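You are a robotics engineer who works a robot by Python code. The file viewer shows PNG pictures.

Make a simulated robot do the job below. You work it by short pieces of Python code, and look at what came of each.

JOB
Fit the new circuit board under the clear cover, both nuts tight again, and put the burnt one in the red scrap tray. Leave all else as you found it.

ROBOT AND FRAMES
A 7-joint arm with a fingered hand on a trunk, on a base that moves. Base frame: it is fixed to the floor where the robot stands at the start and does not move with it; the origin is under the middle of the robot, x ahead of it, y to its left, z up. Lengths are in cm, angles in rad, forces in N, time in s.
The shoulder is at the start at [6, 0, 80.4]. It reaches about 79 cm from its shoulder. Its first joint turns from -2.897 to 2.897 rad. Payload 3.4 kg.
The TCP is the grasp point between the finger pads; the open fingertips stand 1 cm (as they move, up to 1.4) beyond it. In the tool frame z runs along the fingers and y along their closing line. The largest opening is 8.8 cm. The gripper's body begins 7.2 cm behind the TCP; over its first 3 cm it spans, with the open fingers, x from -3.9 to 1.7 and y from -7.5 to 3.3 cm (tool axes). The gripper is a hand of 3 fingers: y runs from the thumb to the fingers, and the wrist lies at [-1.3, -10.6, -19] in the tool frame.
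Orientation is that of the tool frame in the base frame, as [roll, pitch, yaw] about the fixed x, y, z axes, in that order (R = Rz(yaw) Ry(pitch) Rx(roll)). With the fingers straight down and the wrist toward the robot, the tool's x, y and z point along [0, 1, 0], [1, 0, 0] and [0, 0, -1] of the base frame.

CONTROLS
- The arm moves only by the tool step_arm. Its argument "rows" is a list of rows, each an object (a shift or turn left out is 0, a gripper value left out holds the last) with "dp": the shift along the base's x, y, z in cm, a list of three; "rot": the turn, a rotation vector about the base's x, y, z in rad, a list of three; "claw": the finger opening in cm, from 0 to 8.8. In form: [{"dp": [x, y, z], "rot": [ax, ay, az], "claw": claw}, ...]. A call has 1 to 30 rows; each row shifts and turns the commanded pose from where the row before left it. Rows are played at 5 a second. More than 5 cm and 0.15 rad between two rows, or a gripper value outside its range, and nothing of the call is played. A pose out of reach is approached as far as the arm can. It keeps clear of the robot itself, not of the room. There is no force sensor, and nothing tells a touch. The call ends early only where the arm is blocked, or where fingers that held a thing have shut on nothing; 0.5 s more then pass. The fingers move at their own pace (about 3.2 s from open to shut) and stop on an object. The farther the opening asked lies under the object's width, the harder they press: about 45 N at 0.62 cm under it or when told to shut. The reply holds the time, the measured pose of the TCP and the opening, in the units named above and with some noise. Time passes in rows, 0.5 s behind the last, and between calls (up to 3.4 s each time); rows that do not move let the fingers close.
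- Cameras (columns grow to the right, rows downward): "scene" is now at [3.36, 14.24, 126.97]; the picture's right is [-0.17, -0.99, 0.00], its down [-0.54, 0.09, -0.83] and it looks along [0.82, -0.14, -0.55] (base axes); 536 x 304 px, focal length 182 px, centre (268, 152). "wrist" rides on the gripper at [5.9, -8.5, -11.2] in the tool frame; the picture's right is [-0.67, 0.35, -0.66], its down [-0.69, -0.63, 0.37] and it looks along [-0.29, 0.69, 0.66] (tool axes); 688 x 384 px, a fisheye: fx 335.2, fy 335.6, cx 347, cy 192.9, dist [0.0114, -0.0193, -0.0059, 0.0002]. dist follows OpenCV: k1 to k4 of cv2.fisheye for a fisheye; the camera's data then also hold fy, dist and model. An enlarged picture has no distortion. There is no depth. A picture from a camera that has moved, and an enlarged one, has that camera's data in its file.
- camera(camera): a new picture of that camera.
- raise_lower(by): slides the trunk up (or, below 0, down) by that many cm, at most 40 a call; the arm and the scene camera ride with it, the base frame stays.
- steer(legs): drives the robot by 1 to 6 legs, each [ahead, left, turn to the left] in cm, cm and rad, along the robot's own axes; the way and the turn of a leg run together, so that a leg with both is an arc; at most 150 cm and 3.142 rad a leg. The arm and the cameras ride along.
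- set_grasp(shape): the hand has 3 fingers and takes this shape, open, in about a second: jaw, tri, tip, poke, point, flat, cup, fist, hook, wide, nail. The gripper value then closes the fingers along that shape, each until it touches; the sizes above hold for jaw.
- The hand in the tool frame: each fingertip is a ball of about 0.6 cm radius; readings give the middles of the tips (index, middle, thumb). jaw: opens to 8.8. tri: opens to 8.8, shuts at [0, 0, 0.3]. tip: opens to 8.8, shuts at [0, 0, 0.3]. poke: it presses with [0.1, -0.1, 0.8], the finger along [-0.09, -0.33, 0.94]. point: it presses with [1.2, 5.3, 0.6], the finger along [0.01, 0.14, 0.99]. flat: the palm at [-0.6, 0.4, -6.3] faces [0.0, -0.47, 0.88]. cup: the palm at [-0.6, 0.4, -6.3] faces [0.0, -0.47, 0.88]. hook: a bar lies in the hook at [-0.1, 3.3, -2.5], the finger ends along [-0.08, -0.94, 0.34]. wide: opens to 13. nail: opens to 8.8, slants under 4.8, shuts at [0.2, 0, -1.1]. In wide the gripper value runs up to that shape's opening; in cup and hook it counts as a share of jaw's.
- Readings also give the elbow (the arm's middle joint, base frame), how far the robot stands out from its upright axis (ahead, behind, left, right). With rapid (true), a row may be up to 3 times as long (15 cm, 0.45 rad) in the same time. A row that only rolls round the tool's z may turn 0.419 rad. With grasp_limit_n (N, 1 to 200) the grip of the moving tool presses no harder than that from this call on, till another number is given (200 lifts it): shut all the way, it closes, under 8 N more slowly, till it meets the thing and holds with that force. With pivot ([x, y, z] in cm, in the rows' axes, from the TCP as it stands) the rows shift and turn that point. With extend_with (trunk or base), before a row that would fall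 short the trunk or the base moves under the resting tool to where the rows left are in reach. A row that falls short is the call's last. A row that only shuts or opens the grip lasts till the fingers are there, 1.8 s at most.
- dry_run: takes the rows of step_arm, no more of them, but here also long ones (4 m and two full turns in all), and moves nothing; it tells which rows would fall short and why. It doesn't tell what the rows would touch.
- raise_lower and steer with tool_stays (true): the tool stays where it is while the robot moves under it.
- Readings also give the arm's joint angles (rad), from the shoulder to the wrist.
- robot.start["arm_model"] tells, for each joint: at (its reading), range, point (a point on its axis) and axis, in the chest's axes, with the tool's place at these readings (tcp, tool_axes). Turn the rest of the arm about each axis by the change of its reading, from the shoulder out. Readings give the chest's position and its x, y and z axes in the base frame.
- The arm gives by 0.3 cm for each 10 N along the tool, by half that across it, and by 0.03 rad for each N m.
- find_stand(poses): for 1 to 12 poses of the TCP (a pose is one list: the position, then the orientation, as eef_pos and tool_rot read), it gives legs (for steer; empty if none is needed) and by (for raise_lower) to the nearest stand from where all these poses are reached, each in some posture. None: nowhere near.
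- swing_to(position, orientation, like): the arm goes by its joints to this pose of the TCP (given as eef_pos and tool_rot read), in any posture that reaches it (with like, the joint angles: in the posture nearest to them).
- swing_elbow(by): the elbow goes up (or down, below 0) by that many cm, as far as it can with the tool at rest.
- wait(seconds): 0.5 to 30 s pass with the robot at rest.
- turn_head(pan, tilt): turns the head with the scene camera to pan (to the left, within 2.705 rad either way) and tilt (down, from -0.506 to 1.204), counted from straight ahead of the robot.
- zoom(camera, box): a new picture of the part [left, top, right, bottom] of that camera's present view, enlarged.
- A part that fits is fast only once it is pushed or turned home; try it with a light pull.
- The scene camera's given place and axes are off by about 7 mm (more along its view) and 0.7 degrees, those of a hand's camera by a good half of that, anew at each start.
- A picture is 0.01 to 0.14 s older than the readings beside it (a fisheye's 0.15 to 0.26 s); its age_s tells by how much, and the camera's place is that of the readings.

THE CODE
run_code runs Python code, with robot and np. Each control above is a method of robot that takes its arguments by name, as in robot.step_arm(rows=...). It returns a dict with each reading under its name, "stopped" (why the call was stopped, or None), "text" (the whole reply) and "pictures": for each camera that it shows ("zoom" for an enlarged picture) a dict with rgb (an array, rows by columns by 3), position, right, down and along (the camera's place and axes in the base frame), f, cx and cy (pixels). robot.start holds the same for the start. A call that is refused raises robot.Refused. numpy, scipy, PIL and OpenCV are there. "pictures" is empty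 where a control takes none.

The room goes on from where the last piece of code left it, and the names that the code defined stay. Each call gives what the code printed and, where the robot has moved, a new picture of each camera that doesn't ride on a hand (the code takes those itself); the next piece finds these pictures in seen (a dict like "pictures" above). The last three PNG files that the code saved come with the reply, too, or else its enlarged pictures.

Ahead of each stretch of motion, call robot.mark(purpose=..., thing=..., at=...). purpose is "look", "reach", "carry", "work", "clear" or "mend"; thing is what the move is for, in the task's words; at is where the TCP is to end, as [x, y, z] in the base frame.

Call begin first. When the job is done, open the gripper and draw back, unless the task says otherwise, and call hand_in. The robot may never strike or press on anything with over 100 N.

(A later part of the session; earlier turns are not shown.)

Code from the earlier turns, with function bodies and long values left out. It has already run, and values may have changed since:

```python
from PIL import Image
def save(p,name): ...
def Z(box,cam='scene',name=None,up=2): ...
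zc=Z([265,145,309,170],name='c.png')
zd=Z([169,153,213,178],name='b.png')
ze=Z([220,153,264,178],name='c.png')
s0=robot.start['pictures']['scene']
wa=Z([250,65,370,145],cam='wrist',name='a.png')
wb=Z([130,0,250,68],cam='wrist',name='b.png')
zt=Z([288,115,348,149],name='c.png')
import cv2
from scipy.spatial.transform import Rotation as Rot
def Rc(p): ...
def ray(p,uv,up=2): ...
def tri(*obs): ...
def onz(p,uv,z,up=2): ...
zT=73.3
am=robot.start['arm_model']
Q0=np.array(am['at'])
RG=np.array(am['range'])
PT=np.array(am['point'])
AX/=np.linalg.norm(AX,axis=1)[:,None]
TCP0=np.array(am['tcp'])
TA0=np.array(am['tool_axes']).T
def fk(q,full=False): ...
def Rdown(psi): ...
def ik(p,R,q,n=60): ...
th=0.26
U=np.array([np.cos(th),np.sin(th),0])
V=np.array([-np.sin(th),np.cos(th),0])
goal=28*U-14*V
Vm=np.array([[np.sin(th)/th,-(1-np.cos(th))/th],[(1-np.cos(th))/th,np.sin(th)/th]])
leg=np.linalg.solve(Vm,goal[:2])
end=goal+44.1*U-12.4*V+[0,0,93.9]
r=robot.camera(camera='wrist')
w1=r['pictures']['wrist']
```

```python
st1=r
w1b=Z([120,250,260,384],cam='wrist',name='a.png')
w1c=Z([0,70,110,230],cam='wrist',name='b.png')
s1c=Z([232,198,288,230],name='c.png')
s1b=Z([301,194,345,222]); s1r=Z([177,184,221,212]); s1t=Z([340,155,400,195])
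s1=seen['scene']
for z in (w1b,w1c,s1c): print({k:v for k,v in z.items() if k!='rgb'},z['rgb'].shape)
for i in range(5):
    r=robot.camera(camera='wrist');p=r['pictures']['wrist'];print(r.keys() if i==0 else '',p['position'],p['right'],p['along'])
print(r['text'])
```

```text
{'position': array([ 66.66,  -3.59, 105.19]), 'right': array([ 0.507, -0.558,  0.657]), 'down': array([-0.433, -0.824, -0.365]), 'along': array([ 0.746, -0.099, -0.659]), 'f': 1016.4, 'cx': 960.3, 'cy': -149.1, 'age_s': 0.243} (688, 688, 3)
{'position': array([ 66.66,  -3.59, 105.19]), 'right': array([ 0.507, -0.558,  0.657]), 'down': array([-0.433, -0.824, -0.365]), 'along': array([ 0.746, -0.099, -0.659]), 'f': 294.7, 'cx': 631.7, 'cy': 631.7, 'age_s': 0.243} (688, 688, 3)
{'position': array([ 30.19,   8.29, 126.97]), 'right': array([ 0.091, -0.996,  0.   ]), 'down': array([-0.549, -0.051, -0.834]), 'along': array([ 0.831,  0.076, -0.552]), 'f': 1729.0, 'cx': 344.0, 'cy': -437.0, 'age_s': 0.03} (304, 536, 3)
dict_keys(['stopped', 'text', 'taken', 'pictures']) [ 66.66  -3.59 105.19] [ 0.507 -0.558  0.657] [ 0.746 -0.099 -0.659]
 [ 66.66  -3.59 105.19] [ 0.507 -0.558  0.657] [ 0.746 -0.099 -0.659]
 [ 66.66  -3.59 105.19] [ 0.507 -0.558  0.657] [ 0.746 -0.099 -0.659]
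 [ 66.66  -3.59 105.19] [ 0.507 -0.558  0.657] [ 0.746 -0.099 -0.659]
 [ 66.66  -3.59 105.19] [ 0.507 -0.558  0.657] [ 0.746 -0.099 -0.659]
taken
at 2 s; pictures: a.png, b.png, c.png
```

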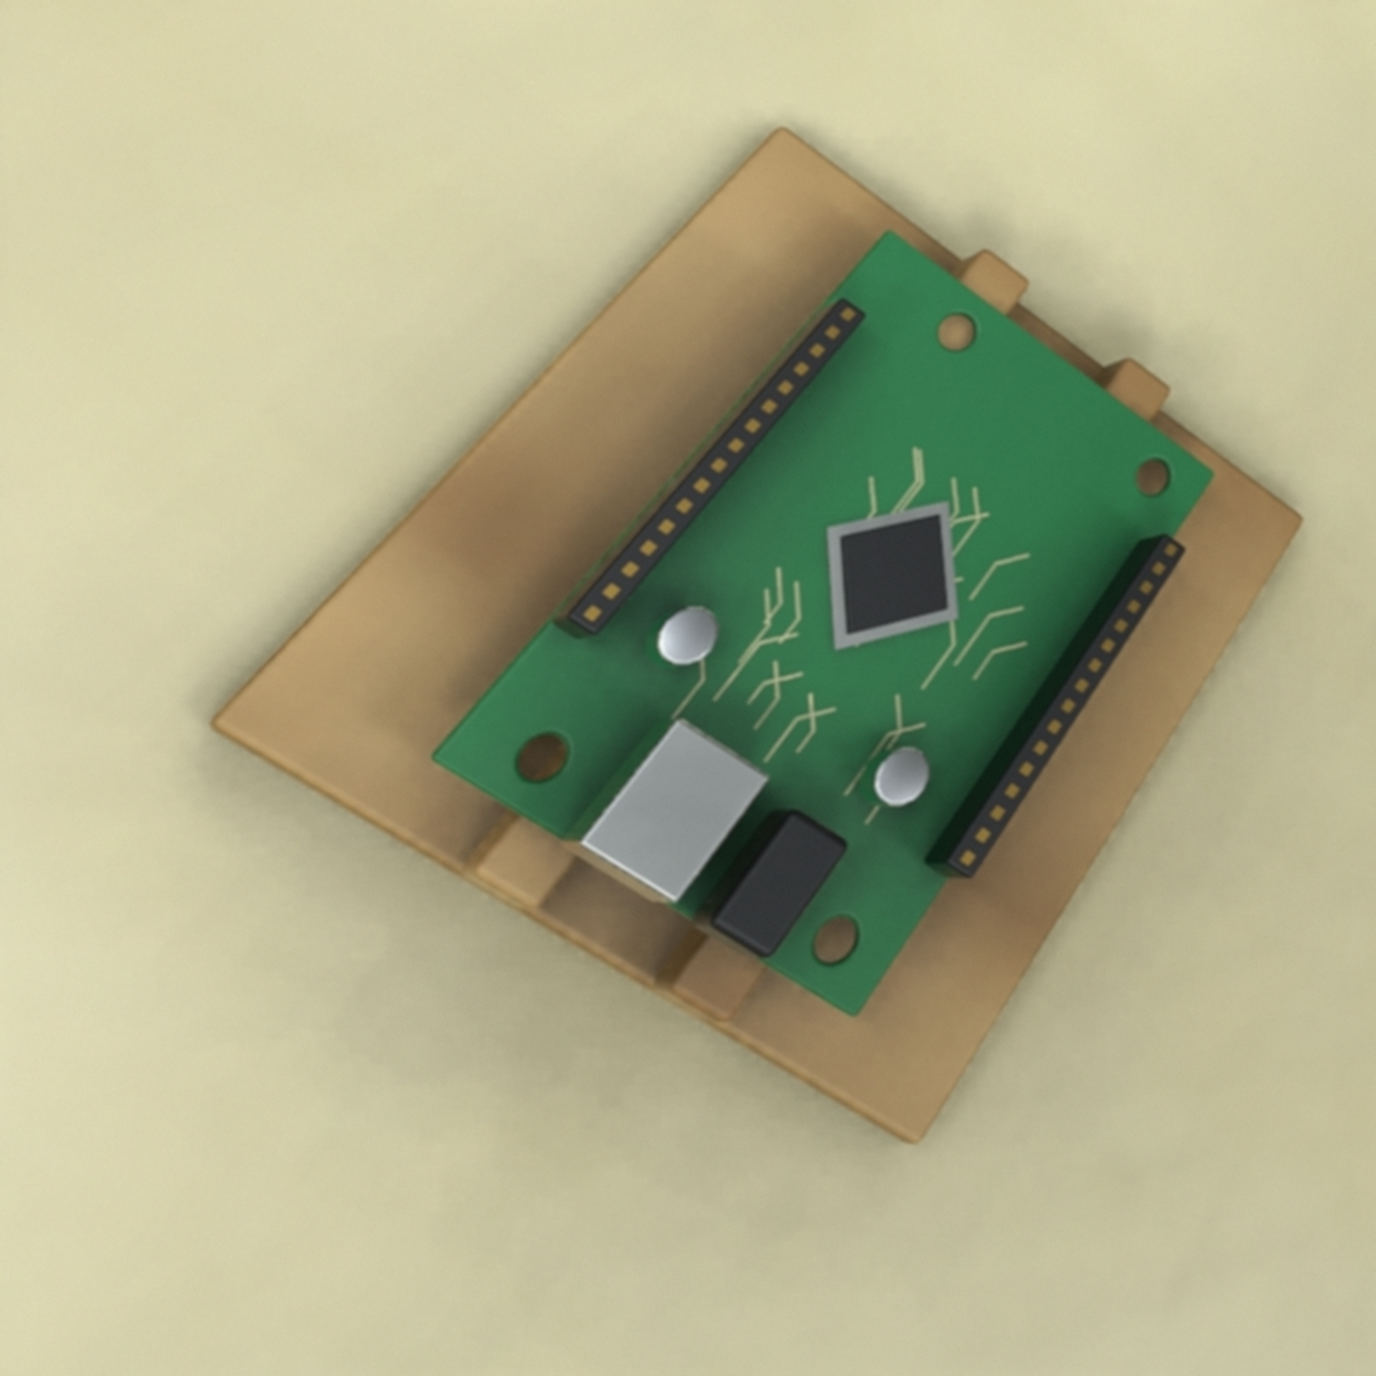

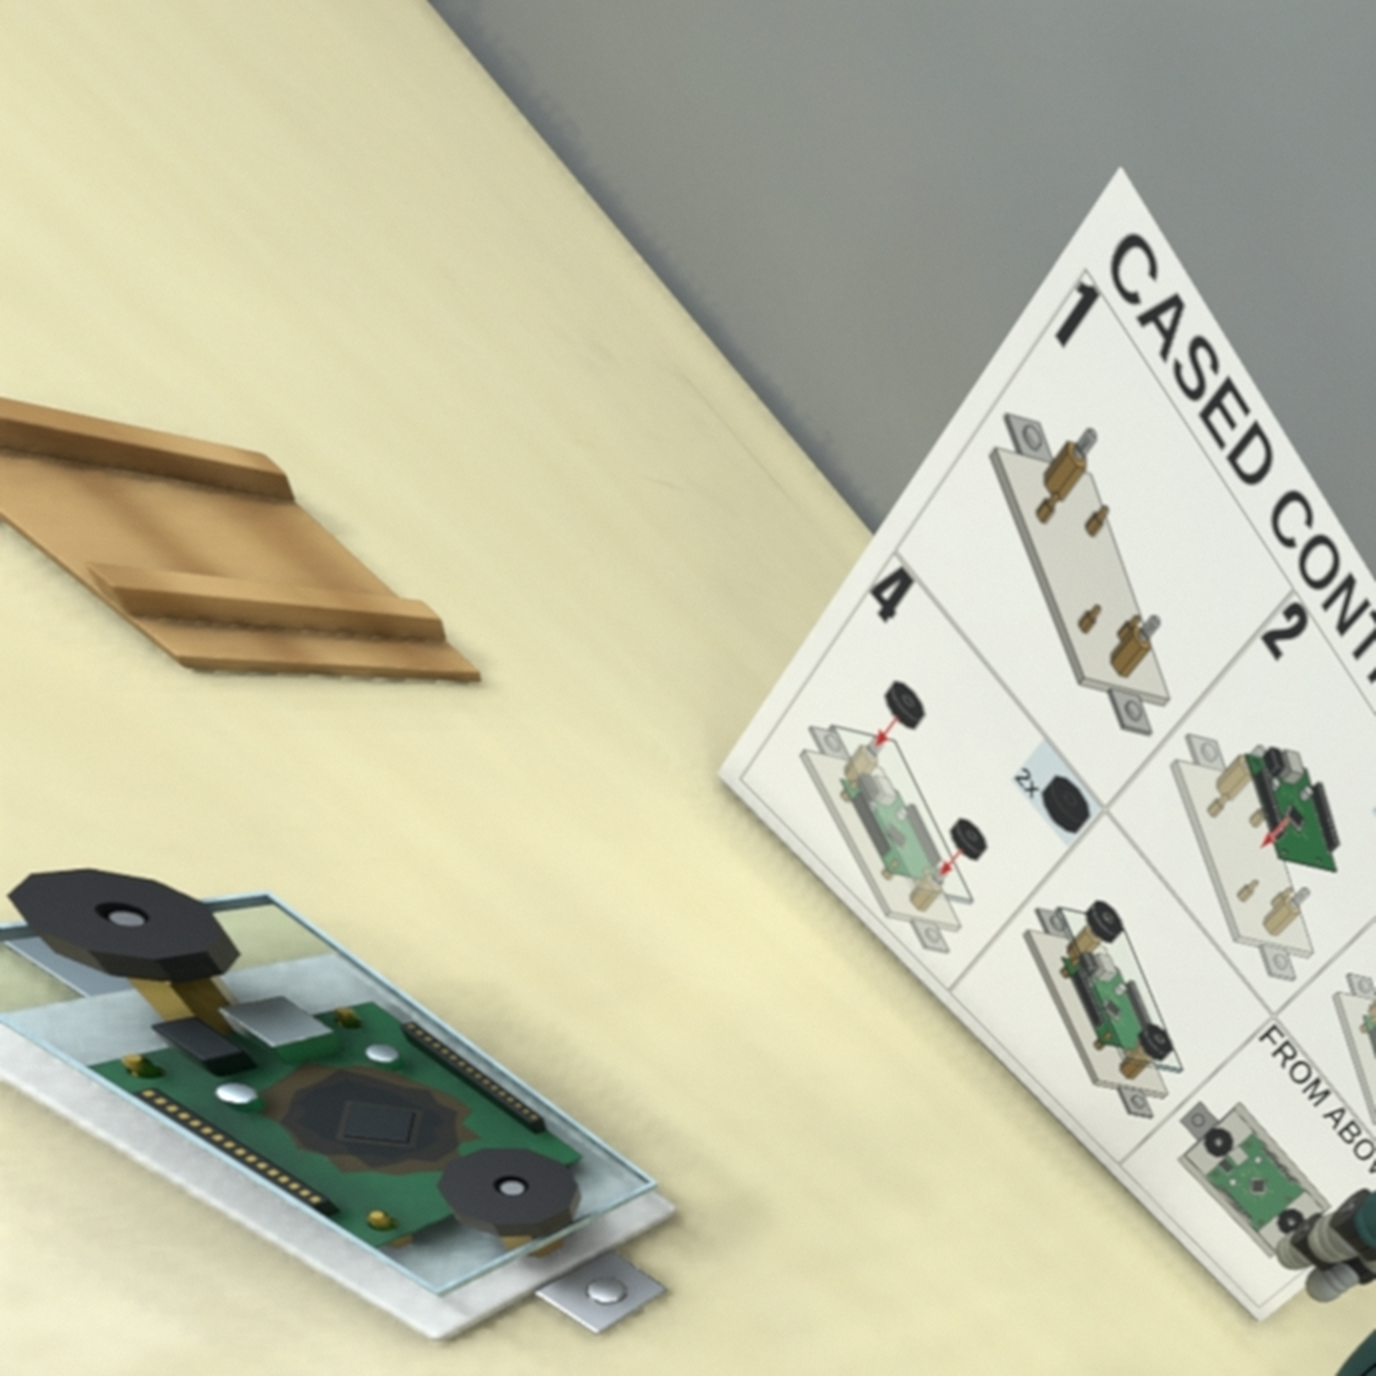

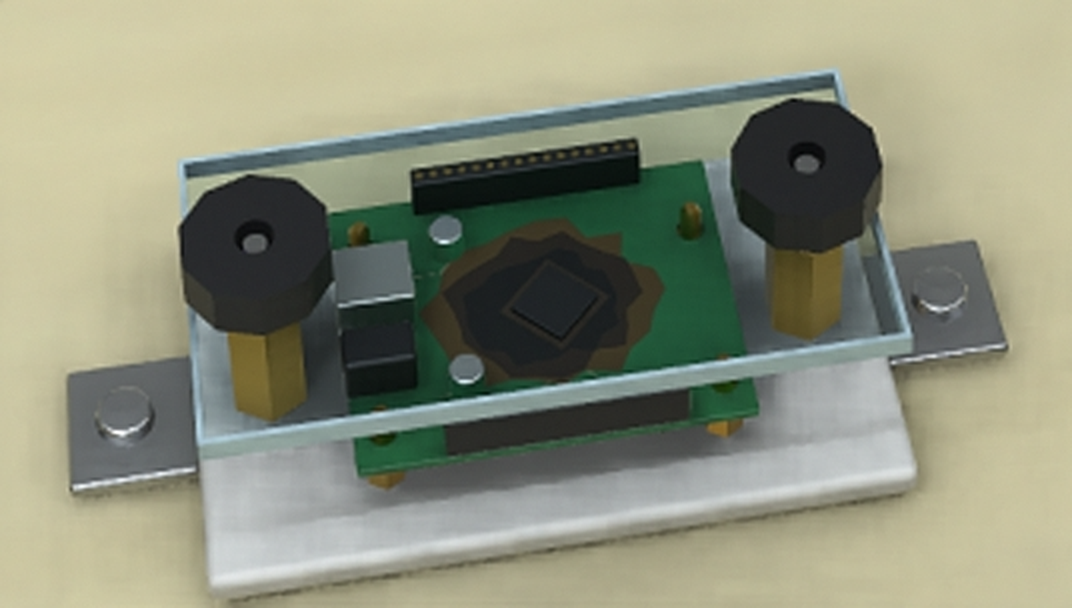

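```python
from scipy.optimize import least_squares
from PIL import ImageDraw
def projf(p,X):
    c=(np.atleast_2d(X)-p['position'])@Rc(p)
    if p.get('model')=='fisheye':
        rr=np.hypot(c[:,0],c[:,1]);t=np.arctan2(rr,c[:,2]);k=p['dist']
        td=t*(1+k[0]*t**2+k[1]*t**4+k[2]*t**6+k[3]*t**8)
        return np.c_[p['cx']+p['f']*td*c[:,0]/rr,p['cy']+p['fy']*td*c[:,1]/rr]
    return np.c_[p['cx']+p['f']*c[:,0]/c[:,2],p['cy']+p['f']*c[:,1]/c[:,2]]
def orth(R):
    u,s,vt=np.linalg.svd(R);return u@vt
OBS=[] # (shot, cam, name, dir in camera frame, sigma rad)
SHOT={}
def add(shot,cam,p,pts,up=2,sig=None):
    R0=orth(p.get('R0',Rc(p)))
    if shot not in SHOT: SHOT[shot]=(cam,np.array(p.get('pos0',p['position']),float),R0)
    for n,uv in pts.items():
        if 'Rv' in p: d=p['Rv']@np.array([(uv[0]/up-p['cx'])/p['f'],(uv[1]/up-p['cy'])/p['f'],1])
        else: d=np.linalg.solve(Rc(p),ray(p,uv,up)[1])
        OBS[:]=[o for o in OBS if not(o[0]==shot and o[2]==n)]
        OBS.append((shot,cam,n,d/np.linalg.norm(d),sig or 0.0007))
add('s0','scene',zc,dict(crNL=(403,443),crNR=(797,327),crFL=(217,230),nh1=(498,330),nh2=(668,284),nh4=(384,175),nh3=(519,138),nb1=(470,355),nb2=(708,290),nb4=(309,181)))
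add('w0','wrist',wa,dict(crNL=(352,680),crNR=(932,1108),crFL=(528,311),crFR=(1040,732),nh1=(608,714),nh2=(852,903),nh4=(755,469),nh3=(940,624),nb1=(540,693),nb2=(886,958),nb4=(674,375)))
add('w1','wrist',w1b,dict(crNL=(215,720),crNR=(918,1140),crFL=(783,128),crFR=(1302,518),nh1=(544,756),nh2=(836,939),nh4=(958,331),nh3=(1153,476),nb1=(436,756),nb2=(855,1015),nb4=(890,231),nb3=(1213,473)))
add('s0','scene',ze,dict(nutL=(287,256),nutR=(787,124),covNL=(278,423),covNR=(912,250),covFL=(188,241),baseNL=(300,577),baseNR=(929,395),scrR=(922,265),scrL=(176,473),ob2=(417,452),ob3=(779,352),oh2=(432,422),oh3=(742,336),oh4=(681,241),tabRN=(991,296),tabRF=(945,232),tabLN=(139,536),tabLF=(108,460)))
add('w0','wrist',wb,dict(nutL=(446,26),nutR=(1109,586),covNL=(195,97),covNR=(1070,795),covFR=(1223,635),baseNL=(137,305),baseNR=(988,950),scrR=(1159,897),ob2=(394,375),ob3=(878,746),oh2=(461,383),oh3=(871,700),oh4=(970,614),tabRN=(1178,987),tabRF=(1232,920),tabLN=(65,126),tabLF=(176,78)))
add('w1','wrist',w1c,dict(nutL=(122,914),nutR=(511,1186),covNR=(438,1292),covFR=(657,1183),covFL=(270,893),baseNR=(435,1336),scrR=(605,1290),ob2=(90,1067),ob3=(380,1245),tabRN=(598,1330),tabRF=(666,1289),restNR=(182,662),restFR=(479,674)),sig=.0015)
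add('s1','scene',s1c,dict(nutL=(254,236),nutR=(806,157),covNL=(198,440),covNR=(912,334),covFL=(179,160),covFR=(838,70),baseNL=(211,586),baseNR=(916,473),scrR=(939,289),scrL=(124,409),ob2=(358,471),ob3=(759,410),ob4=(702,162),oh4=(691,229),tabRN=(1007,345),tabRF=(975,241),tabLN=(71,488),tabLF=(67,374)))
add('s0','scene',zd,dict(restNL=(294,490),restNR=(812,358),restFL=(266,247),restFR=(750,132),railLN1=(359,428),railLN2=(402,419),railLF1=(326,190),railLF2=(369,182),railRN1=(686,345),railRN2=(728,337),railRF1=(634,119),railRF2=(673,111)))
CAL={'wrist':np.zeros(6),'scene':np.zeros(6)};P={};DS={}
LEVEL=[['crNL','crNR','crFL','crFR'],['nh1','nh2','nh3','nh4','nb1','nb2','nb3','nb4'],['nutL','nutR'],['covNL','covNR','covFL','covFR'],['tabRN','tabRF','tabLN','tabLF'],['ob2','ob3','ob4','oh2','oh3','oh4'],['restNL','restNR','restFL','restFR'],['railLN1','railLN2','railLF1','railLF2','railRN1','railRN2','railRF1','railRF2'],['scrL','scrR']]
def uvz(X): X=np.array(X);return np.stack([X@U,X@V,X[...,2]],-1)
def W(u,v,z): return u*U+v*V+np.array([0,0,z])
def BA(verbose=True):
    names=sorted({o[2] for o in OBS});shots=list(SHOT)
    for n in names:
        if n not in P:
            o=[o for o in OBS if o[2]==n][-1];c,t,R=SHOT[o[0]];d=R@o[3];P[n]=t+d*(75-t[2])/d[2]
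    x0=np.r_[CAL['wrist'],CAL['scene'],np.concatenate([DS.get(s,np.zeros(6)) for s in shots]),np.concatenate([P[n] for n in names])]
    si=np.array([shots.index(o[0]) for o in OBS]);ni=np.array([names.index(o[2]) for o in OBS]);D=np.array([o[3] for o in OBS]);sg=np.array([o[4] for o in OBS])
    T=np.array([SHOT[s][1] for s in shots]);R=np.array([SHOT[s][2] for s in shots]);ci=np.array([0 if SHOT[s][0]=='wrist' else 1 for s in shots])
    ps=np.array([[.04]*3+[.0015]*3 if not s.endswith('0') or len(s)>2 else [.15,.15,.05]+[.002]*3 for s in shots])
    ns=len(shots)
    def res(x,split=False):
        cal=x[:12].reshape(2,6);ds=x[12:12+6*ns].reshape(-1,6);X=x[12+6*ns:].reshape(-1,3)
        e=cal[ci]+ds;Tt=T+np.einsum('nij,nj->ni',R,e[:,:3]);Rt=R@Rot.from_rotvec(e[:,3:]).as_matrix()
        d=np.einsum('nji,nj->ni',Rt[si],X[ni]-Tt[si]);d/=np.linalg.norm(d,axis=1)[:,None]
        ro=(d-D)/sg[:,None]
        if split:return ro
        lv=[]
        for g in LEVEL:
            z=np.array([X[names.index(n),2] for n in g if n in names])
            if len(z)>1: lv+=list((z-z.mean())/.01)
        return np.r_[ro.ravel(),cal[0]/np.array([.3]*3+[.006]*3),cal[1]/np.array([.6,.6,1]+[.01]*3),(ds/ps).ravel(),lv,(X[:,2]-75)/20]
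    s=least_squares(res,x0,loss='soft_l1',f_scale=2,x_scale='jac')
    x=s.x;CAL['wrist']=x[:6];CAL['scene']=x[6:12]
    for i,k in enumerate(shots):DS[k]=x[12+6*i:18+6*i]
    for i,n in enumerate(names):P[n]=x[12+6*ns+3*i:15+6*ns+3*i]
    sd=np.sqrt(np.diag(np.linalg.pinv(s.jac.T@s.jac)))
    ro=np.linalg.norm(res(x,True),axis=1)
    print('cal',CAL,'sd',sd[:6],'rms',np.sqrt((ro**2).mean()));print('bad',[(o[0],o[2],round(v,1)) for o,v in zip(OBS,ro) if v>3])
    if verbose:
        for i,n in enumerate(names):
            if verbose is True or any(n.startswith(v) for v in verbose): print(n,uvz(P[n]),sd[12+6*ns+3*i:15+6*ns+3*i].round(2))
BA()
def show(p,name,up=2):
    im=Image.fromarray(p['rgb']); im.resize((im.width*up,im.height*up),Image.LANCZOS).save(name)
show(s1r,'a.png');show(s1b,'b.png');show(s1t,'c.png')
```

```text
cal {'wrist': array([-0.071, -0.001, -0.011,  0.011, -0.003,  0.006]), 'scene': array([ 0.241, -0.088, -0.03 ,  0.   ,  0.007,  0.002])} sd [0.275 0.276 0.281 0.003 0.003 0.003] rms 0.575561381723807
bad []
baseNL [65.926  1.594 76.18 ] [0.28 0.26 0.32]
baseNR [ 65.935 -10.161  76.175] [0.29 0.28 0.31]
covFL [72.258  1.558 79.009] [0.28 0.27 0.3 ]
covFR [ 72.277 -10.141  79.009] [0.29 0.28 0.3 ]
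covNL [66.562  1.543 79.009] [0.27 0.26 0.3 ]
covNR [ 66.547 -10.153  79.009] [0.28 0.27 0.3 ]
crFL [ 73.389 -21.721  76.146] [0.31 0.3  0.31]
crFR [ 73.412 -30.572  76.146] [0.33 0.33 0.31]
crNL [ 65.519 -21.718  76.145] [0.3  0.3  0.31]
crNR [ 65.555 -30.566  76.148] [0.32 0.33 0.31]
nb1 [ 66.102 -23.512  77.23 ] [0.3  0.3  0.31]
nb2 [ 66.098 -28.802  77.23 ] [0.31 0.32 0.31]
nb3 [ 72.819 -28.792  77.23 ] [0.33 0.32 0.31]
nb4 [ 72.808 -23.496  77.229] [0.31 0.31 0.31]
nh1 [ 66.567 -24.366  77.23 ] [0.3  0.31 0.31]
nh2 [ 66.565 -28.139  77.229] [0.31 0.32 0.31]
nh3 [ 72.345 -28.13   77.229] [0.32 0.32 0.31]
nh4 [ 72.345 -24.957  77.229] [0.32 0.31 0.31]
nutL [69.374  0.382 80.29 ] [0.27 0.26 0.3 ]
nutR [69.39  -8.951 80.289] [0.28 0.27 0.3 ]
ob2 [66.833 -0.929 77.254] [0.27 0.26 0.31]
ob3 [66.887 -7.646 77.254] [0.28 0.27 0.31]
ob4 [72.096 -7.641 77.255] [0.3  0.28 0.31]
oh2 [67.551 -1.39  77.255] [0.28 0.27 0.31]
oh3 [67.6   -7.178 77.256] [0.29 0.27 0.31]
oh4 [70.76  -7.19  77.256] [0.29 0.27 0.31]
railLF1 [88.546 20.053 75.   ] [10.47  3.84  7.07]
railLF2 [88.476 19.26  75.   ] [10.49  3.73  7.07]
railLN1 [80.35  19.997 75.   ] [9.4  3.54 7.07]
railLN2 [80.296 19.257 75.   ] [9.42 3.44 7.07]
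railRF1 [88.533 14.223 75.   ] [10.67  3.07  7.07]
railRF2 [88.495 13.47  75.   ] [10.7   2.97  7.07]
railRN1 [80.39  14.214 75.   ] [9.6  2.79 7.07]
railRN2 [80.311 13.461 75.   ] [9.62 2.69 7.07]
restFL [85.199 21.042 76.188] [0.34 0.3  0.32]
restFR [85.229 12.186 76.189] [0.31 0.29 0.32]
restNL [77.316 20.997 76.188] [0.31 0.28 0.32]
restNR [77.335 12.101 76.187] [0.29 0.27 0.32]
scrL [69.391  2.858 76.3  ] [0.28 0.27 0.31]
scrR [ 69.388 -11.43   76.301] [0.29 0.28 0.31]
tabLF [70.561  3.824 75.968] [0.28 0.27 0.31]
tabLN [68.272  3.815 75.967] [0.27 0.26 0.31]
tabRF [ 70.555 -12.385  75.969] [0.29 0.28 0.31]
tabRN [ 68.316 -12.385  75.967] [0.29 0.28 0.31]
at 2 s; pictures: a.png, b.png, c.png
```

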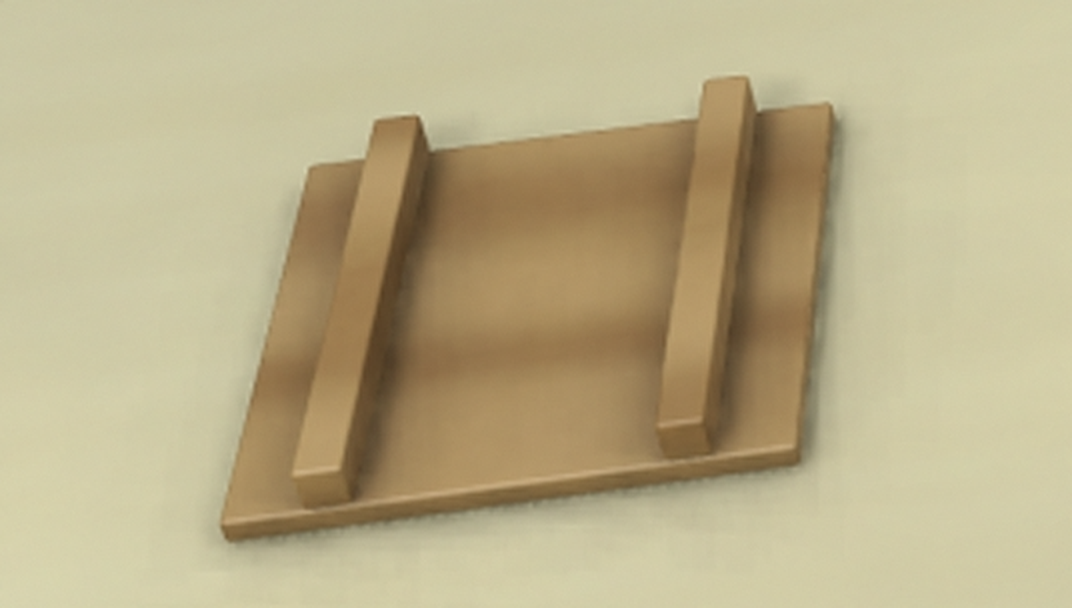

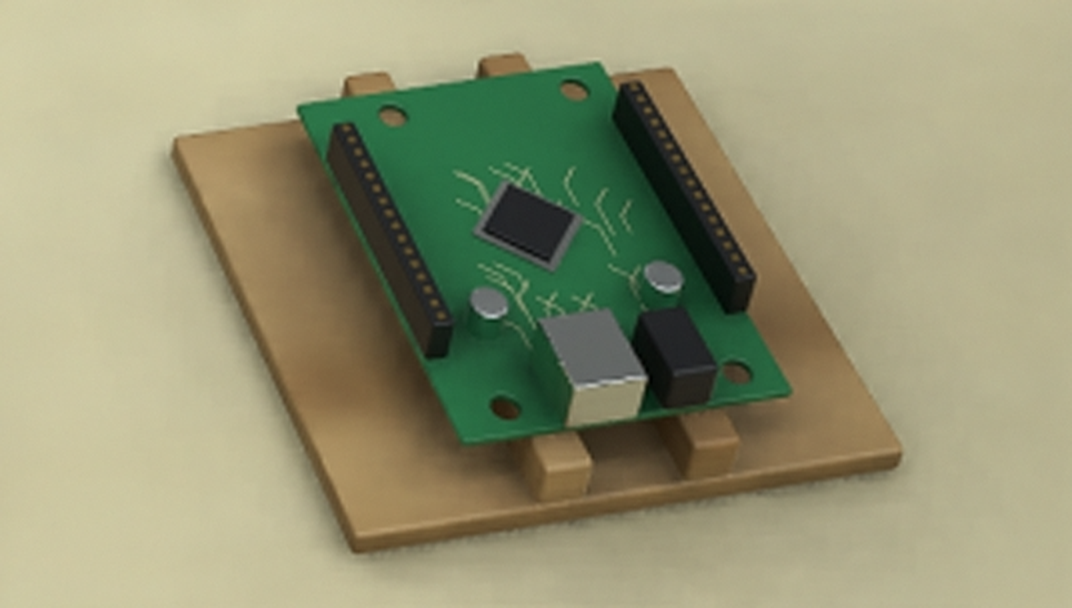

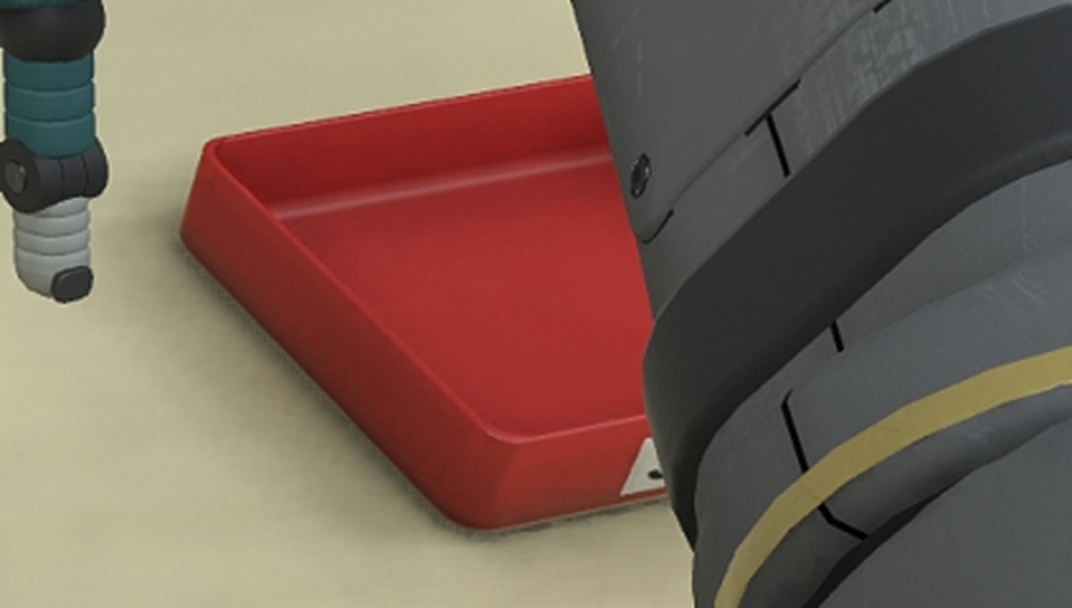

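```python
add('s1','scene',s1r,dict(restNL=(222,522),restNR=(799,445),restFL=(309,167),restFR=(831,103),railLN1=(293,473),railLN2=(343,469),railLF1=(375,119),railLF2=(418,115),railRN1=(658,425),railRN2=(705,420),railRF1=(704,79),railRF2=(748,76)))
add('s1','scene',s1b,dict(crNL=(355,539),crNR=(901,451),crFL=(174,139),crFR=(673,68),nh1=(505,407),nh2=(737,372),nh4=(393,115),nh3=(574,90),nb1=(463,440),nb2=(792,391),nb4=(298,105),nb3=(599,62)))
S={};LOG=[]
def upd(r):
    S.update({k:v for k,v in r.items() if k not in('pictures',)})
    S['R']=Rot.from_euler('xyz',S['tool_rot']).as_matrix();S['p']=np.array(S['eef_pos'])
    LOG.append(dict(S))
def stat():
    R=S['R'];psi=np.arctan2(R[1,1],R[0,1])-th;psi+=2*np.pi*round((C['psi']-psi)/2/np.pi)
    print('t',S['clock'],'uvz',uvz(S['p']),'cmd',uvz(C['p']),'psi %.3f/%.3f'%(psi,C['psi']),'tilt',uvz(R[:,2])[:2],'gap',S['finger_gap'],'stop',S['stopped'])
    print('  tips',S['fingertips'],'q',S['joint angles'],'elbow',uvz(np.array(S['elbow'])))
C={'p':np.array([76.38,-7.06,93.95]),'psi':0.0,'claw':8.8}
def mkrows(p=None,psi=None,claw=None,v=3.0,w=0.14,off=(0,0,0),arc=0,c=None,ease=True,n=None):
    # moves the tool point 'off' to p (uvz) in a line with a bow upward of 'arc'
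    c=c if c is not None else dict(C);off=np.array(off,float)
    psi=c['psi'] if psi is None else psi
    a=c['p']+Rdown(th+c['psi'])@off;b=a if p is None else W(*p)
    L=np.linalg.norm(b-a)+2*arc
    m=n or max(1,int(np.ceil(max(L/v,abs(psi-c['psi'])/w))))
    wts=np.ones(m)
    if ease and m>=2: wts=np.r_[.35,.7,np.ones(m-2),.7,.35]
    ss=np.cumsum(wts)/wts.sum();rows=[];p0=c['p'];ps0=c['psi'];c0=c['claw'];psa=c['psi']
    for s in ss:
        ps=psa+(psi-psa)*s;pp=a+(b-a)*s+np.array([0,0,arc*4*s*(1-s)])-Rdown(th+ps)@off
        row={'dp':[float(x) for x in pp-p0],'rot':[0,0,float(ps-ps0)]}
        if claw is not None: row['claw']=float(claw)
        rows.append(row);p0=pp;ps0=ps
    c.update(p=p0,psi=ps0,claw=c0 if claw is None else claw)
    return rows,c
def plan(*segs):
    c=dict(C);rows=[]
    for s in segs:
        r,c=mkrows(c=c,**s);rows+=r
    return rows,c
def go(*segs,**kw):
    rows,c=plan(*segs)
    for i in range(0,len(rows),30):
        r=robot.step_arm(rows=rows[i:i+30],**kw);upd(r)
        if r['stopped']: print('STOPPED',r['text']);break
    C.update(c);stat();return r
robot.mark(purpose='reach',thing='the right nut',at=W(69.4,-8.95,80.2).tolist())
r=robot.raise_lower(by=12,tool_stays=True);upd(r);stat();print(r['text'])
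rows,c=plan(dict(p=(69.4,-8.95,85),psi=-2.6))
print(len(rows));print(robot.dry_run(rows=rows)['text'])
print(robot.dry_run(rows=rows+[{'dp':[0,0,-4.8]}]+[{'rot':[0,0,1.4]}]*4)['text'])
```

```text
t 4.5 uvz [ 71.981 -26.64   93.89 ] cmd [ 71.998 -26.459  93.95 ] psi 0.001/0.000 tilt [ 0.001 -0.001] gap 8.75 stop None
  tips [[0.51, 4.89, 0.19], [-0.9, 4.98, 0.26], [0.09, -4.92, 0.13]] q [0.119, -0.136, -0.319, 1.995, 0.342, 0.712, -0.644] elbow [ 33.652 -14.933 118.69 ]
clock: 4.5
eef_pos: [76.41, -7.24, 93.89]
tool_rot: [3.141, 0.001, 1.832]
finger_gap: 8.75
shape: jaw
fingertips: [[0.51, 4.89, 0.19], [-0.9, 4.98, 0.26], [0.09, -4.92, 0.13]]
joint angles: [0.119, -0.136, -0.319, 1.995, 0.342, 0.712, -0.644]
elbow: [36.36, -5.78, 118.69]
trunk travel left (down, up): [-39.7, 19.3]
robot x, y, heading: [30.36, -6.03, 0.26]
stands out: [50.4, 26.8, 27.9, 24.8]
chest position: [30.58, -6.29, 92.26]
chest axes: [[0.9665, 0.2566, 0.0006], [-0.2566, 0.9665, -0.0003], [-0.0006, 0.0002, 1.0]]
head pan, tilt: [-0.169, 0.585]
21
every row is in reach
fingertips at the last pose, as now bent (base frame): [[66.4, 5.3, 84.8], [65.3, 6.2, 84.7], [72.9, 12.8, 84.9]]
every row is in reach
fingertips at the last pose, as now bent (base frame): [[64.6, 8.1, 80.0], [64.3, 9.5, 79.9], [74.4, 9.8, 80.1]]
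at 5 s; pictures: scene
```

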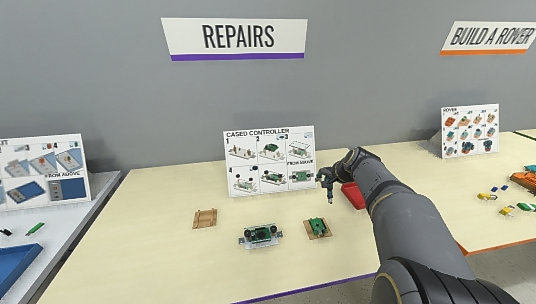

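```python
C['p']=S['p'].copy()
def calpose(cam,p,shot=None):
    R0=orth(p.get('R0',Rc(p)));t0=np.array(p.get('pos0',p['position']),float);e=CAL[cam]+(DS[shot] if shot in DS else 0)
    return t0+R0@e[:3],R0@Rot.from_rotvec(e[3:]).as_matrix()
def look(X,half,cam='wrist',name=None,N=1000,marks=None,upv=None):
    X=np.array(X,float);p=robot.camera(camera=cam)['pictures'][cam];H,Wd=p['rgb'].shape[:2]
    t,R=calpose(cam,p);a=X-t;dist=np.linalg.norm(a);a/=dist
    dn=-np.array([0,0,1.]) if upv is None else -np.array(upv,float)
    rt=np.cross(dn,a);rt/=np.linalg.norm(rt);dn=np.cross(a,rt);Rw=np.c_[rt,dn,a]
    q=dict(p);q.update(position=t,right=R[:,0],down=R[:,1],along=R[:,2])
    ang=np.linspace(0,6.28,24);uv=projf(q,X+half*(np.outer(np.cos(ang),rt)+np.outer(np.sin(ang),dn)))
    box=[max(0,int(uv[:,0].min())),max(0,int(uv[:,1].min())),min(Wd,int(uv[:,0].max())+1),min(H,int(uv[:,1].max())+1)]
    z=robot.zoom(camera=cam,box=box)['pictures']['zoom']
    f=N/2*dist/half;Rv=R.T@Rw
    Kz=np.array([[z['f'],0,z['cx']-.5],[0,z['f'],z['cy']-.5],[0,0,1]]);Kv=np.array([[f,0,N/2-.5],[0,f,N/2-.5],[0,0,1]])
    im=cv2.warpPerspective(z['rgb'],Kz@Rv@np.linalg.inv(Kv),(N,N),flags=cv2.INTER_CUBIC|cv2.WARP_INVERSE_MAP)
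    v=dict(rgb=im,position=t,right=rt,down=dn,along=a,f=f,cx=N/2,cy=N/2,Rv=Rv,R0=Rc(p),pos0=p['position'],cam=cam,full=p,S=dict(S),C=dict(C))
    if name: draw(v,name,marks)
    return v
def recal(v,shot=None):
    t,R=calpose(v['cam'],v,shot);Rw=R@v['Rv'];v.update(position=t,right=Rw[:,0],down=Rw[:,1],along=Rw[:,2]);return v
def draw(v,name,marks=None,gam=0.75):
    im=Image.fromarray((255*(v['rgb']/255.)**gam).astype(np.uint8));d=ImageDraw.Draw(im)
    if marks is not None:
        for x,y in projf(v,np.array(marks)): d.ellipse([x-2,y-2,x+1,y+1],fill=(255,0,0))
    im.save(name)
go(dict(p=(70.4,-16,89.5),psi=-1.2,claw=4.6))
v2=look(W(69.4,-4.3,78),8,name='a.png');save(v2['full'],'b.png')
```

```text
t 7.7 uvz [ 70.416 -15.835  89.55 ] cmd [ 70.4 -16.   89.5] psi -1.200/-1.200 tilt [ 0.004 -0.001] gap 4.51 stop None
  tips [[0.48, 2.78, 0.3], [-0.96, 2.87, 0.27], [-0.02, -3.0, 0.26]] q [0.323, -0.03, 0.553, 2.032, -0.702, 1.138, 1.735] elbow [ 36.606 -12.894 118.46 ]
at 8 s; pictures: scene, a.png, b.png
```

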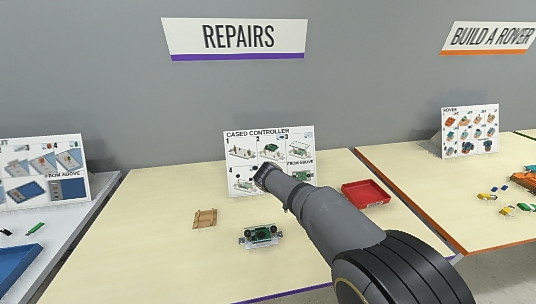

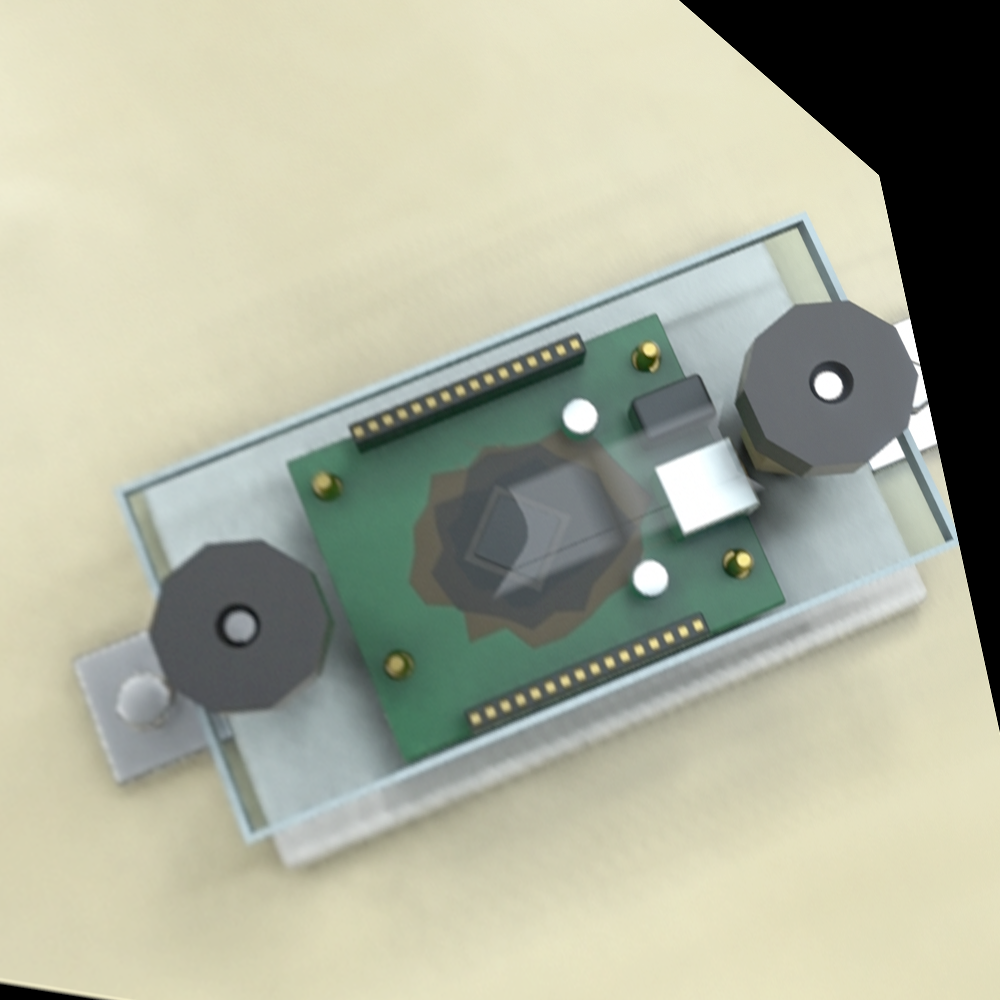

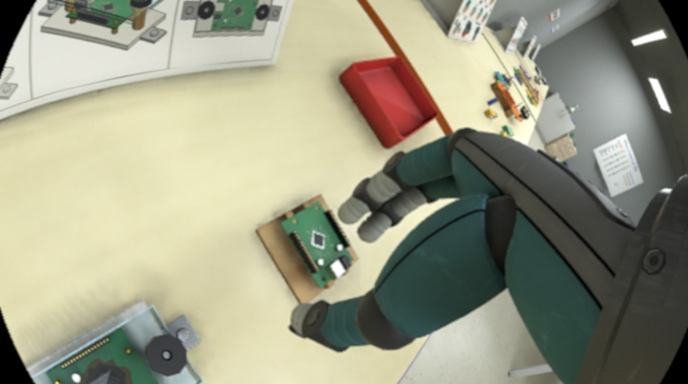

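```python
C['p']=C['p']+W(0.016,0.17,0.05)
add('w2','wrist',v2,dict(nutL=(831,383),nutR=(238,625),covNL=(806,213),covNR=(114,490),covFR=(249,843),covFL=(956,542),ob2=(656,314),ob3=(287,464),ob1=(785,601),oh2=(646,358),oh3=(326,486),oh4=(398,665),oh1=(737,563),tabRN=(74,659),tabRF=(121,783),scrR=(143,699)),up=1)
LEVEL[5]+=['ob1','oh1']
v2b=look(W(69.4,-26.1,77),6.5,name='a.png')
tips=S['p']+np.array(S['fingertips'])@S['R'].T
v2f=look(S['p'],5,name='b.png',marks=tips)
s2t=look(W(82,-53,77),13,cam='scene',name='c.png')
```

```text
at 8 s; pictures: a.png, b.png, c.png
```

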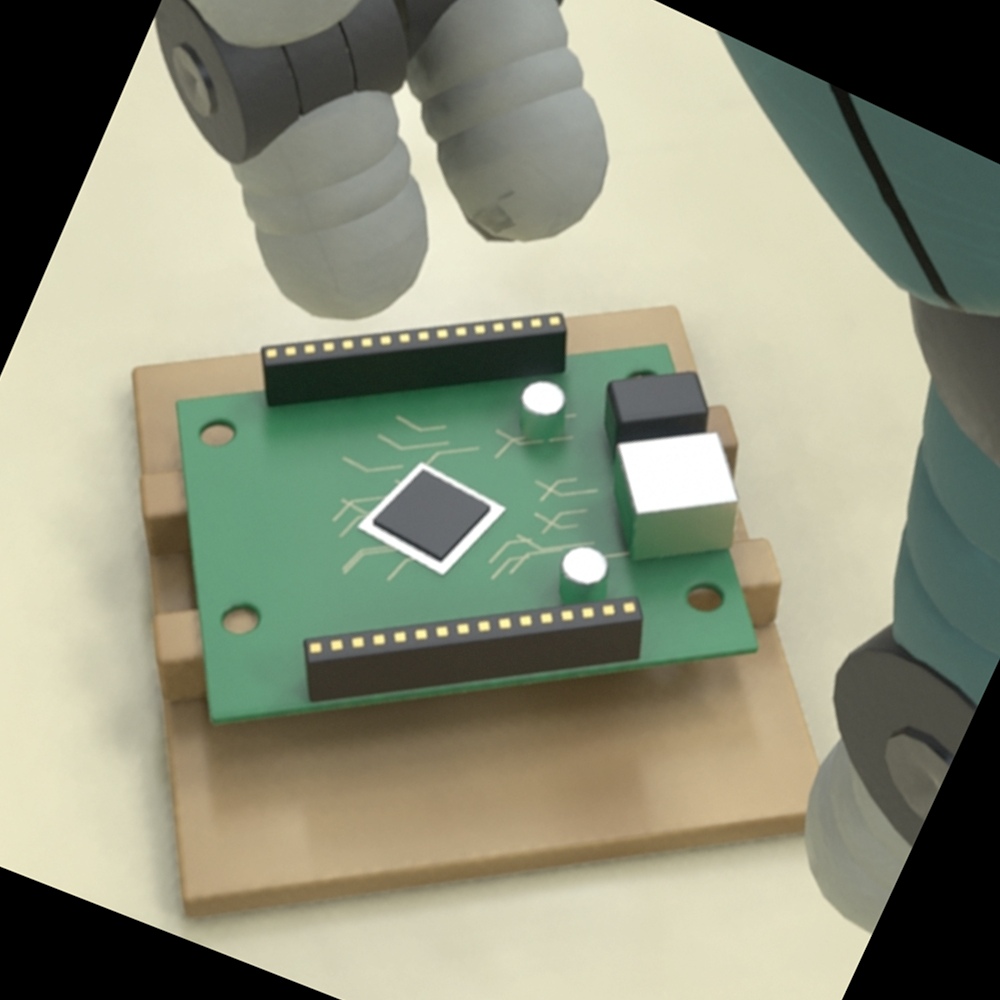

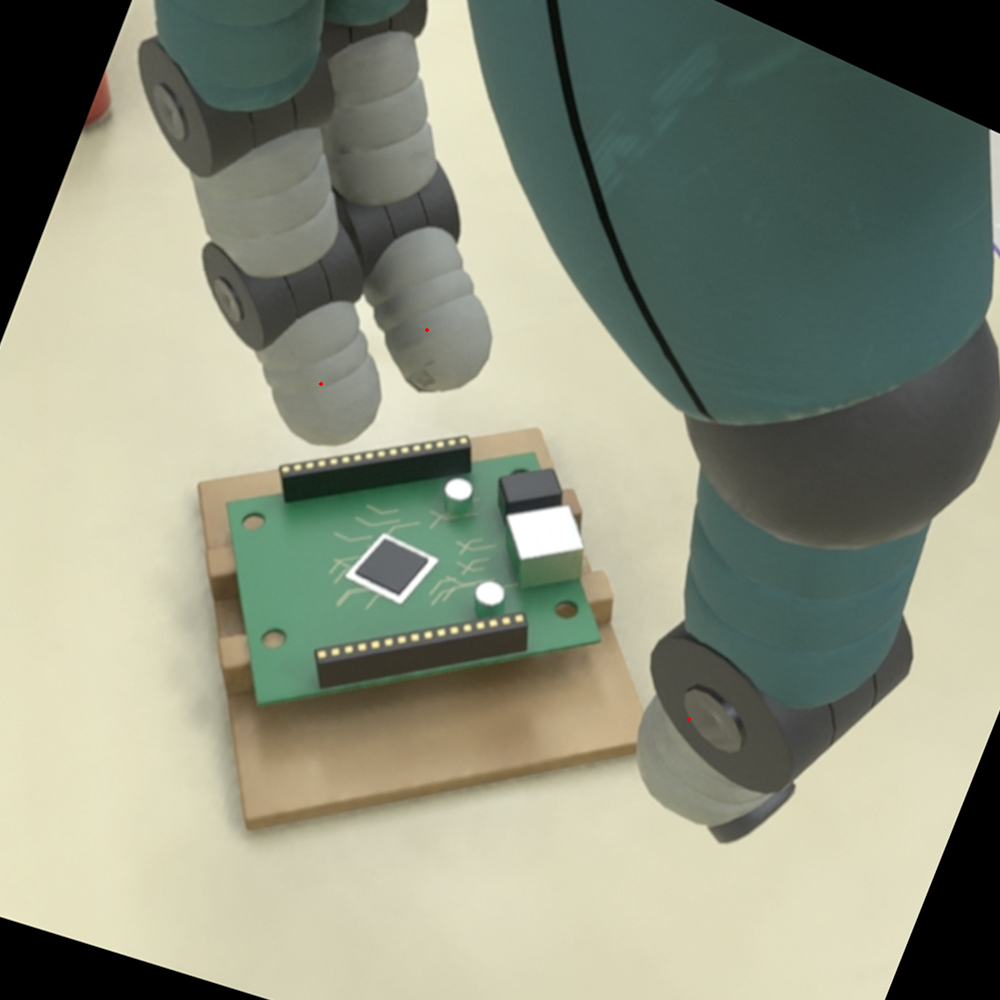

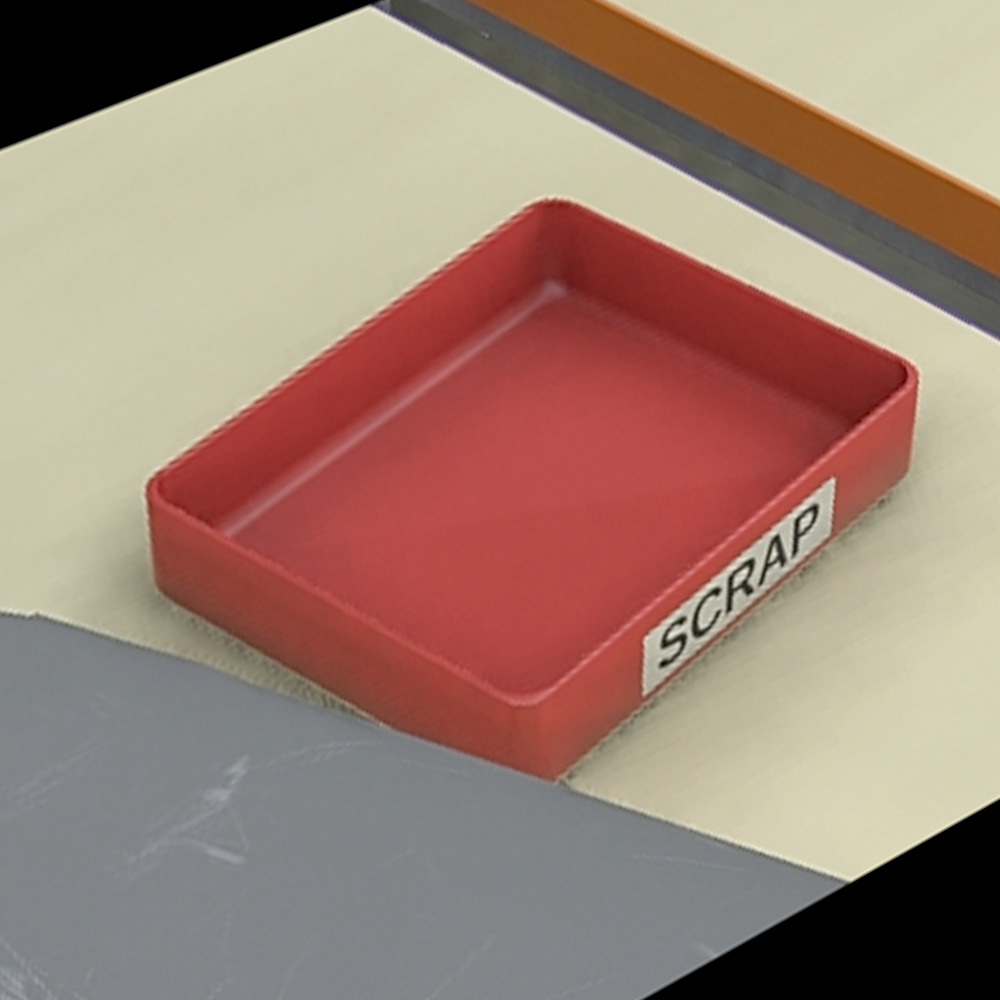

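```python
add('w2','wrist',v2b,dict(nh1=(705,597),nh4=(240,618),nh3=(217,433),nb1=(757,648),nb2=(667,345),nb3=(177,402),nb4=(212,718),crFL=(185,900),crFR=(133,368),crNR=(678,307)),up=1)
CT=S['R'].T@(v2['pos0']-S['p']);CR=orth(S['R'].T@v2['R0']);print(CT,CR)
TOBS=[]
def addtip(v,uvs,sig=0.004):
    for t,uv in zip(v['S']['fingertips'],uvs):
        if uv is None: continue
        d=v['Rv']@np.array([(uv[0]-v['cx'])/v['f'],(uv[1]-v['cy'])/v['f'],1]);TOBS.append((np.array(t),d/np.linalg.norm(d),sig))
addtip(v2f,[(327,391),(438,337),(706,756)])
def BA(verbose=True):
    names=sorted({o[2] for o in OBS});shots=list(SHOT)
    for n in names:
        if n not in P:
            o=[o for o in OBS if o[2]==n][-1];c,t,R=SHOT[o[0]];d=R@o[3];P[n]=t+d*(78-t[2])/d[2]
    x0=np.r_[CAL['wrist'],CAL['scene'],np.concatenate([DS.get(s,np.zeros(6)) for s in shots]),np.concatenate([P[n] for n in names]),0,0,0]
    si=np.array([shots.index(o[0]) for o in OBS]);ni=np.array([names.index(o[2]) for o in OBS]);D=np.array([o[3] for o in OBS]);sg=np.array([o[4] for o in OBS])
    T=np.array([SHOT[s][1] for s in shots]);R=np.array([SHOT[s][2] for s in shots]);ci=np.array([0 if SHOT[s][0]=='wrist' else 1 for s in shots])
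    ps=np.array([[.035]*3+[.0012]*3 for s in shots]);first=np.array([s in('s0','w0') for s in shots])
    ns=len(shots);LV=[[names.index(n) for n in g if n in names] for g in LEVEL]
    def res(x,split=False):
        cal=x[:12].reshape(2,6);ds=x[12:12+6*ns].reshape(-1,6);X=x[12+6*ns:-3].reshape(-1,3)
        e=cal[ci]+ds;Tt=T+np.einsum('nij,nj->ni',R,e[:,:3])+np.outer(first,x[-3:]);Rt=R@Rot.from_rotvec(e[:,3:]).as_matrix()
        d=np.einsum('nji,nj->ni',Rt[si],X[ni]-Tt[si]);d/=np.linalg.norm(d,axis=1)[:,None]
        ro=(d-D)/sg[:,None]
        tc=CT+CR@cal[0,:3];rc=CR@Rot.from_rotvec(cal[0,3:]).as_matrix();rt=[]
        for t,dd,s in TOBS:
            a=rc.T@(t-tc);rt+=list((a/np.linalg.norm(a)-dd)/s)
        if split:return ro,np.array(rt)
        lv=[]
        for g in LV:
            if len(g)>1: z=X[g,2];lv+=list((z-z.mean())/.01)
        return np.r_[ro.ravel(),rt,cal[0]/np.array([.3]*3+[.006]*3),cal[1]/np.array([.6,.6,1]+[.01]*3),(ds/ps).ravel(),lv,(X[:,2]-77)/20,x[-3:]/[.3,.3,.03]]
    s=least_squares(res,x0,loss='soft_l1',f_scale=2,x_scale='jac',max_nfev=25)
    x=s.x;CAL['wrist']=x[:6];CAL['scene']=x[6:12]
    for i,k in enumerate(shots):DS[k]=x[12+6*i:18+6*i]
    for i,n in enumerate(names):P[n]=x[12+6*ns+3*i:15+6*ns+3*i]
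    sd=np.sqrt(np.diag(np.linalg.pinv(s.jac.T@s.jac)))
    ro,rt=res(x,True);ro=np.linalg.norm(ro,axis=1)
    print('cal',CAL,'sd',sd[:6],'rms',np.sqrt((ro**2).mean()),'odo',x[-3:],'tips',rt.round(1));print('bad',[(o[0],o[2],round(v,1)) for o,v in zip(OBS,ro) if v>3])
    print('shots',{k:round(float(np.linalg.norm(DS[k]/ps[0])),1) for k in shots})
    if verbose:
        for i,n in enumerate(names):
            if verbose is True or any(n.startswith(v) for v in verbose): print(n,uvz(P[n]),sd[12+6*ns+3*i:15+6*ns+3*i].round(2))
BA(['nut','cov','tab'])
NOFF=(-0.2,0,0)
nR=uvz(P['nutR'])
go(dict(p=(nR[0],nR[1],83),psi=-2.6,off=NOFF))
v3=look(W(69.4,-5.5,78),7.5,name='a.png',marks=[P[n] for n in P]);save(v3['full'],'b.png')
```

```text
[  5.873  -8.523 -11.135] [[-0.671 -0.685 -0.286]
 [ 0.348 -0.63   0.694]
 [-0.655  0.366  0.661]]
cal {'wrist': array([ 0.04 , -0.073,  0.516,  0.01 , -0.004,  0.003]), 'scene': array([ 0.383, -0.117,  0.136, -0.001,  0.005,  0.001])} sd [0.052 0.068 0.118 0.003 0.002 0.003] rms 0.6818460056353437 odo [-0.205  0.03   0.01 ] tips [-0.9  0.1 -0.  -0.7 -0.4  0.1  1.4 -0.1  0.2]
bad []
shots {'s0': 0.9, 'w0': 1.6, 'w1': 2.2, 's1': 0.9, 'w2': 0.6}
covFL [72.745  1.494 78.409] [0.1  0.12 0.12]
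covFR [ 72.827 -10.251  78.408] [0.06 0.08 0.12]
covNL [66.999  1.527 78.411] [0.11 0.13 0.12]
covNR [ 67.019 -10.29   78.41 ] [0.07 0.09 0.12]
nutL [69.879  0.346 79.687] [0.1  0.12 0.11]
nutR [69.898 -9.068 79.689] [0.07 0.08 0.11]
tabLF [71.016  3.822 75.35 ] [0.12 0.14 0.13]
tabLN [68.707  3.809 75.349] [0.12 0.14 0.13]
tabRF [ 71.061 -12.508  75.349] [0.06 0.07 0.13]
tabRN [ 68.77  -12.531  75.351] [0.06 0.08 0.13]
t 10.6 uvz [70.032 -9.11  83.05 ] cmd [70.001 -9.24  83.   ] psi -2.599/-2.600 tilt [ 0.    -0.001] gap 4.51 stop None
  tips [[0.48, 2.78, 0.3], [-0.96, 2.87, 0.27], [-0.02, -3.0, 0.26]] q [-0.002, 0.578, 0.339, 1.477, -0.305, 1.759, 2.99] elbow [ 50.708 -12.744 112.37 ]
at 11 s; pictures: scene, a.png, b.png
```

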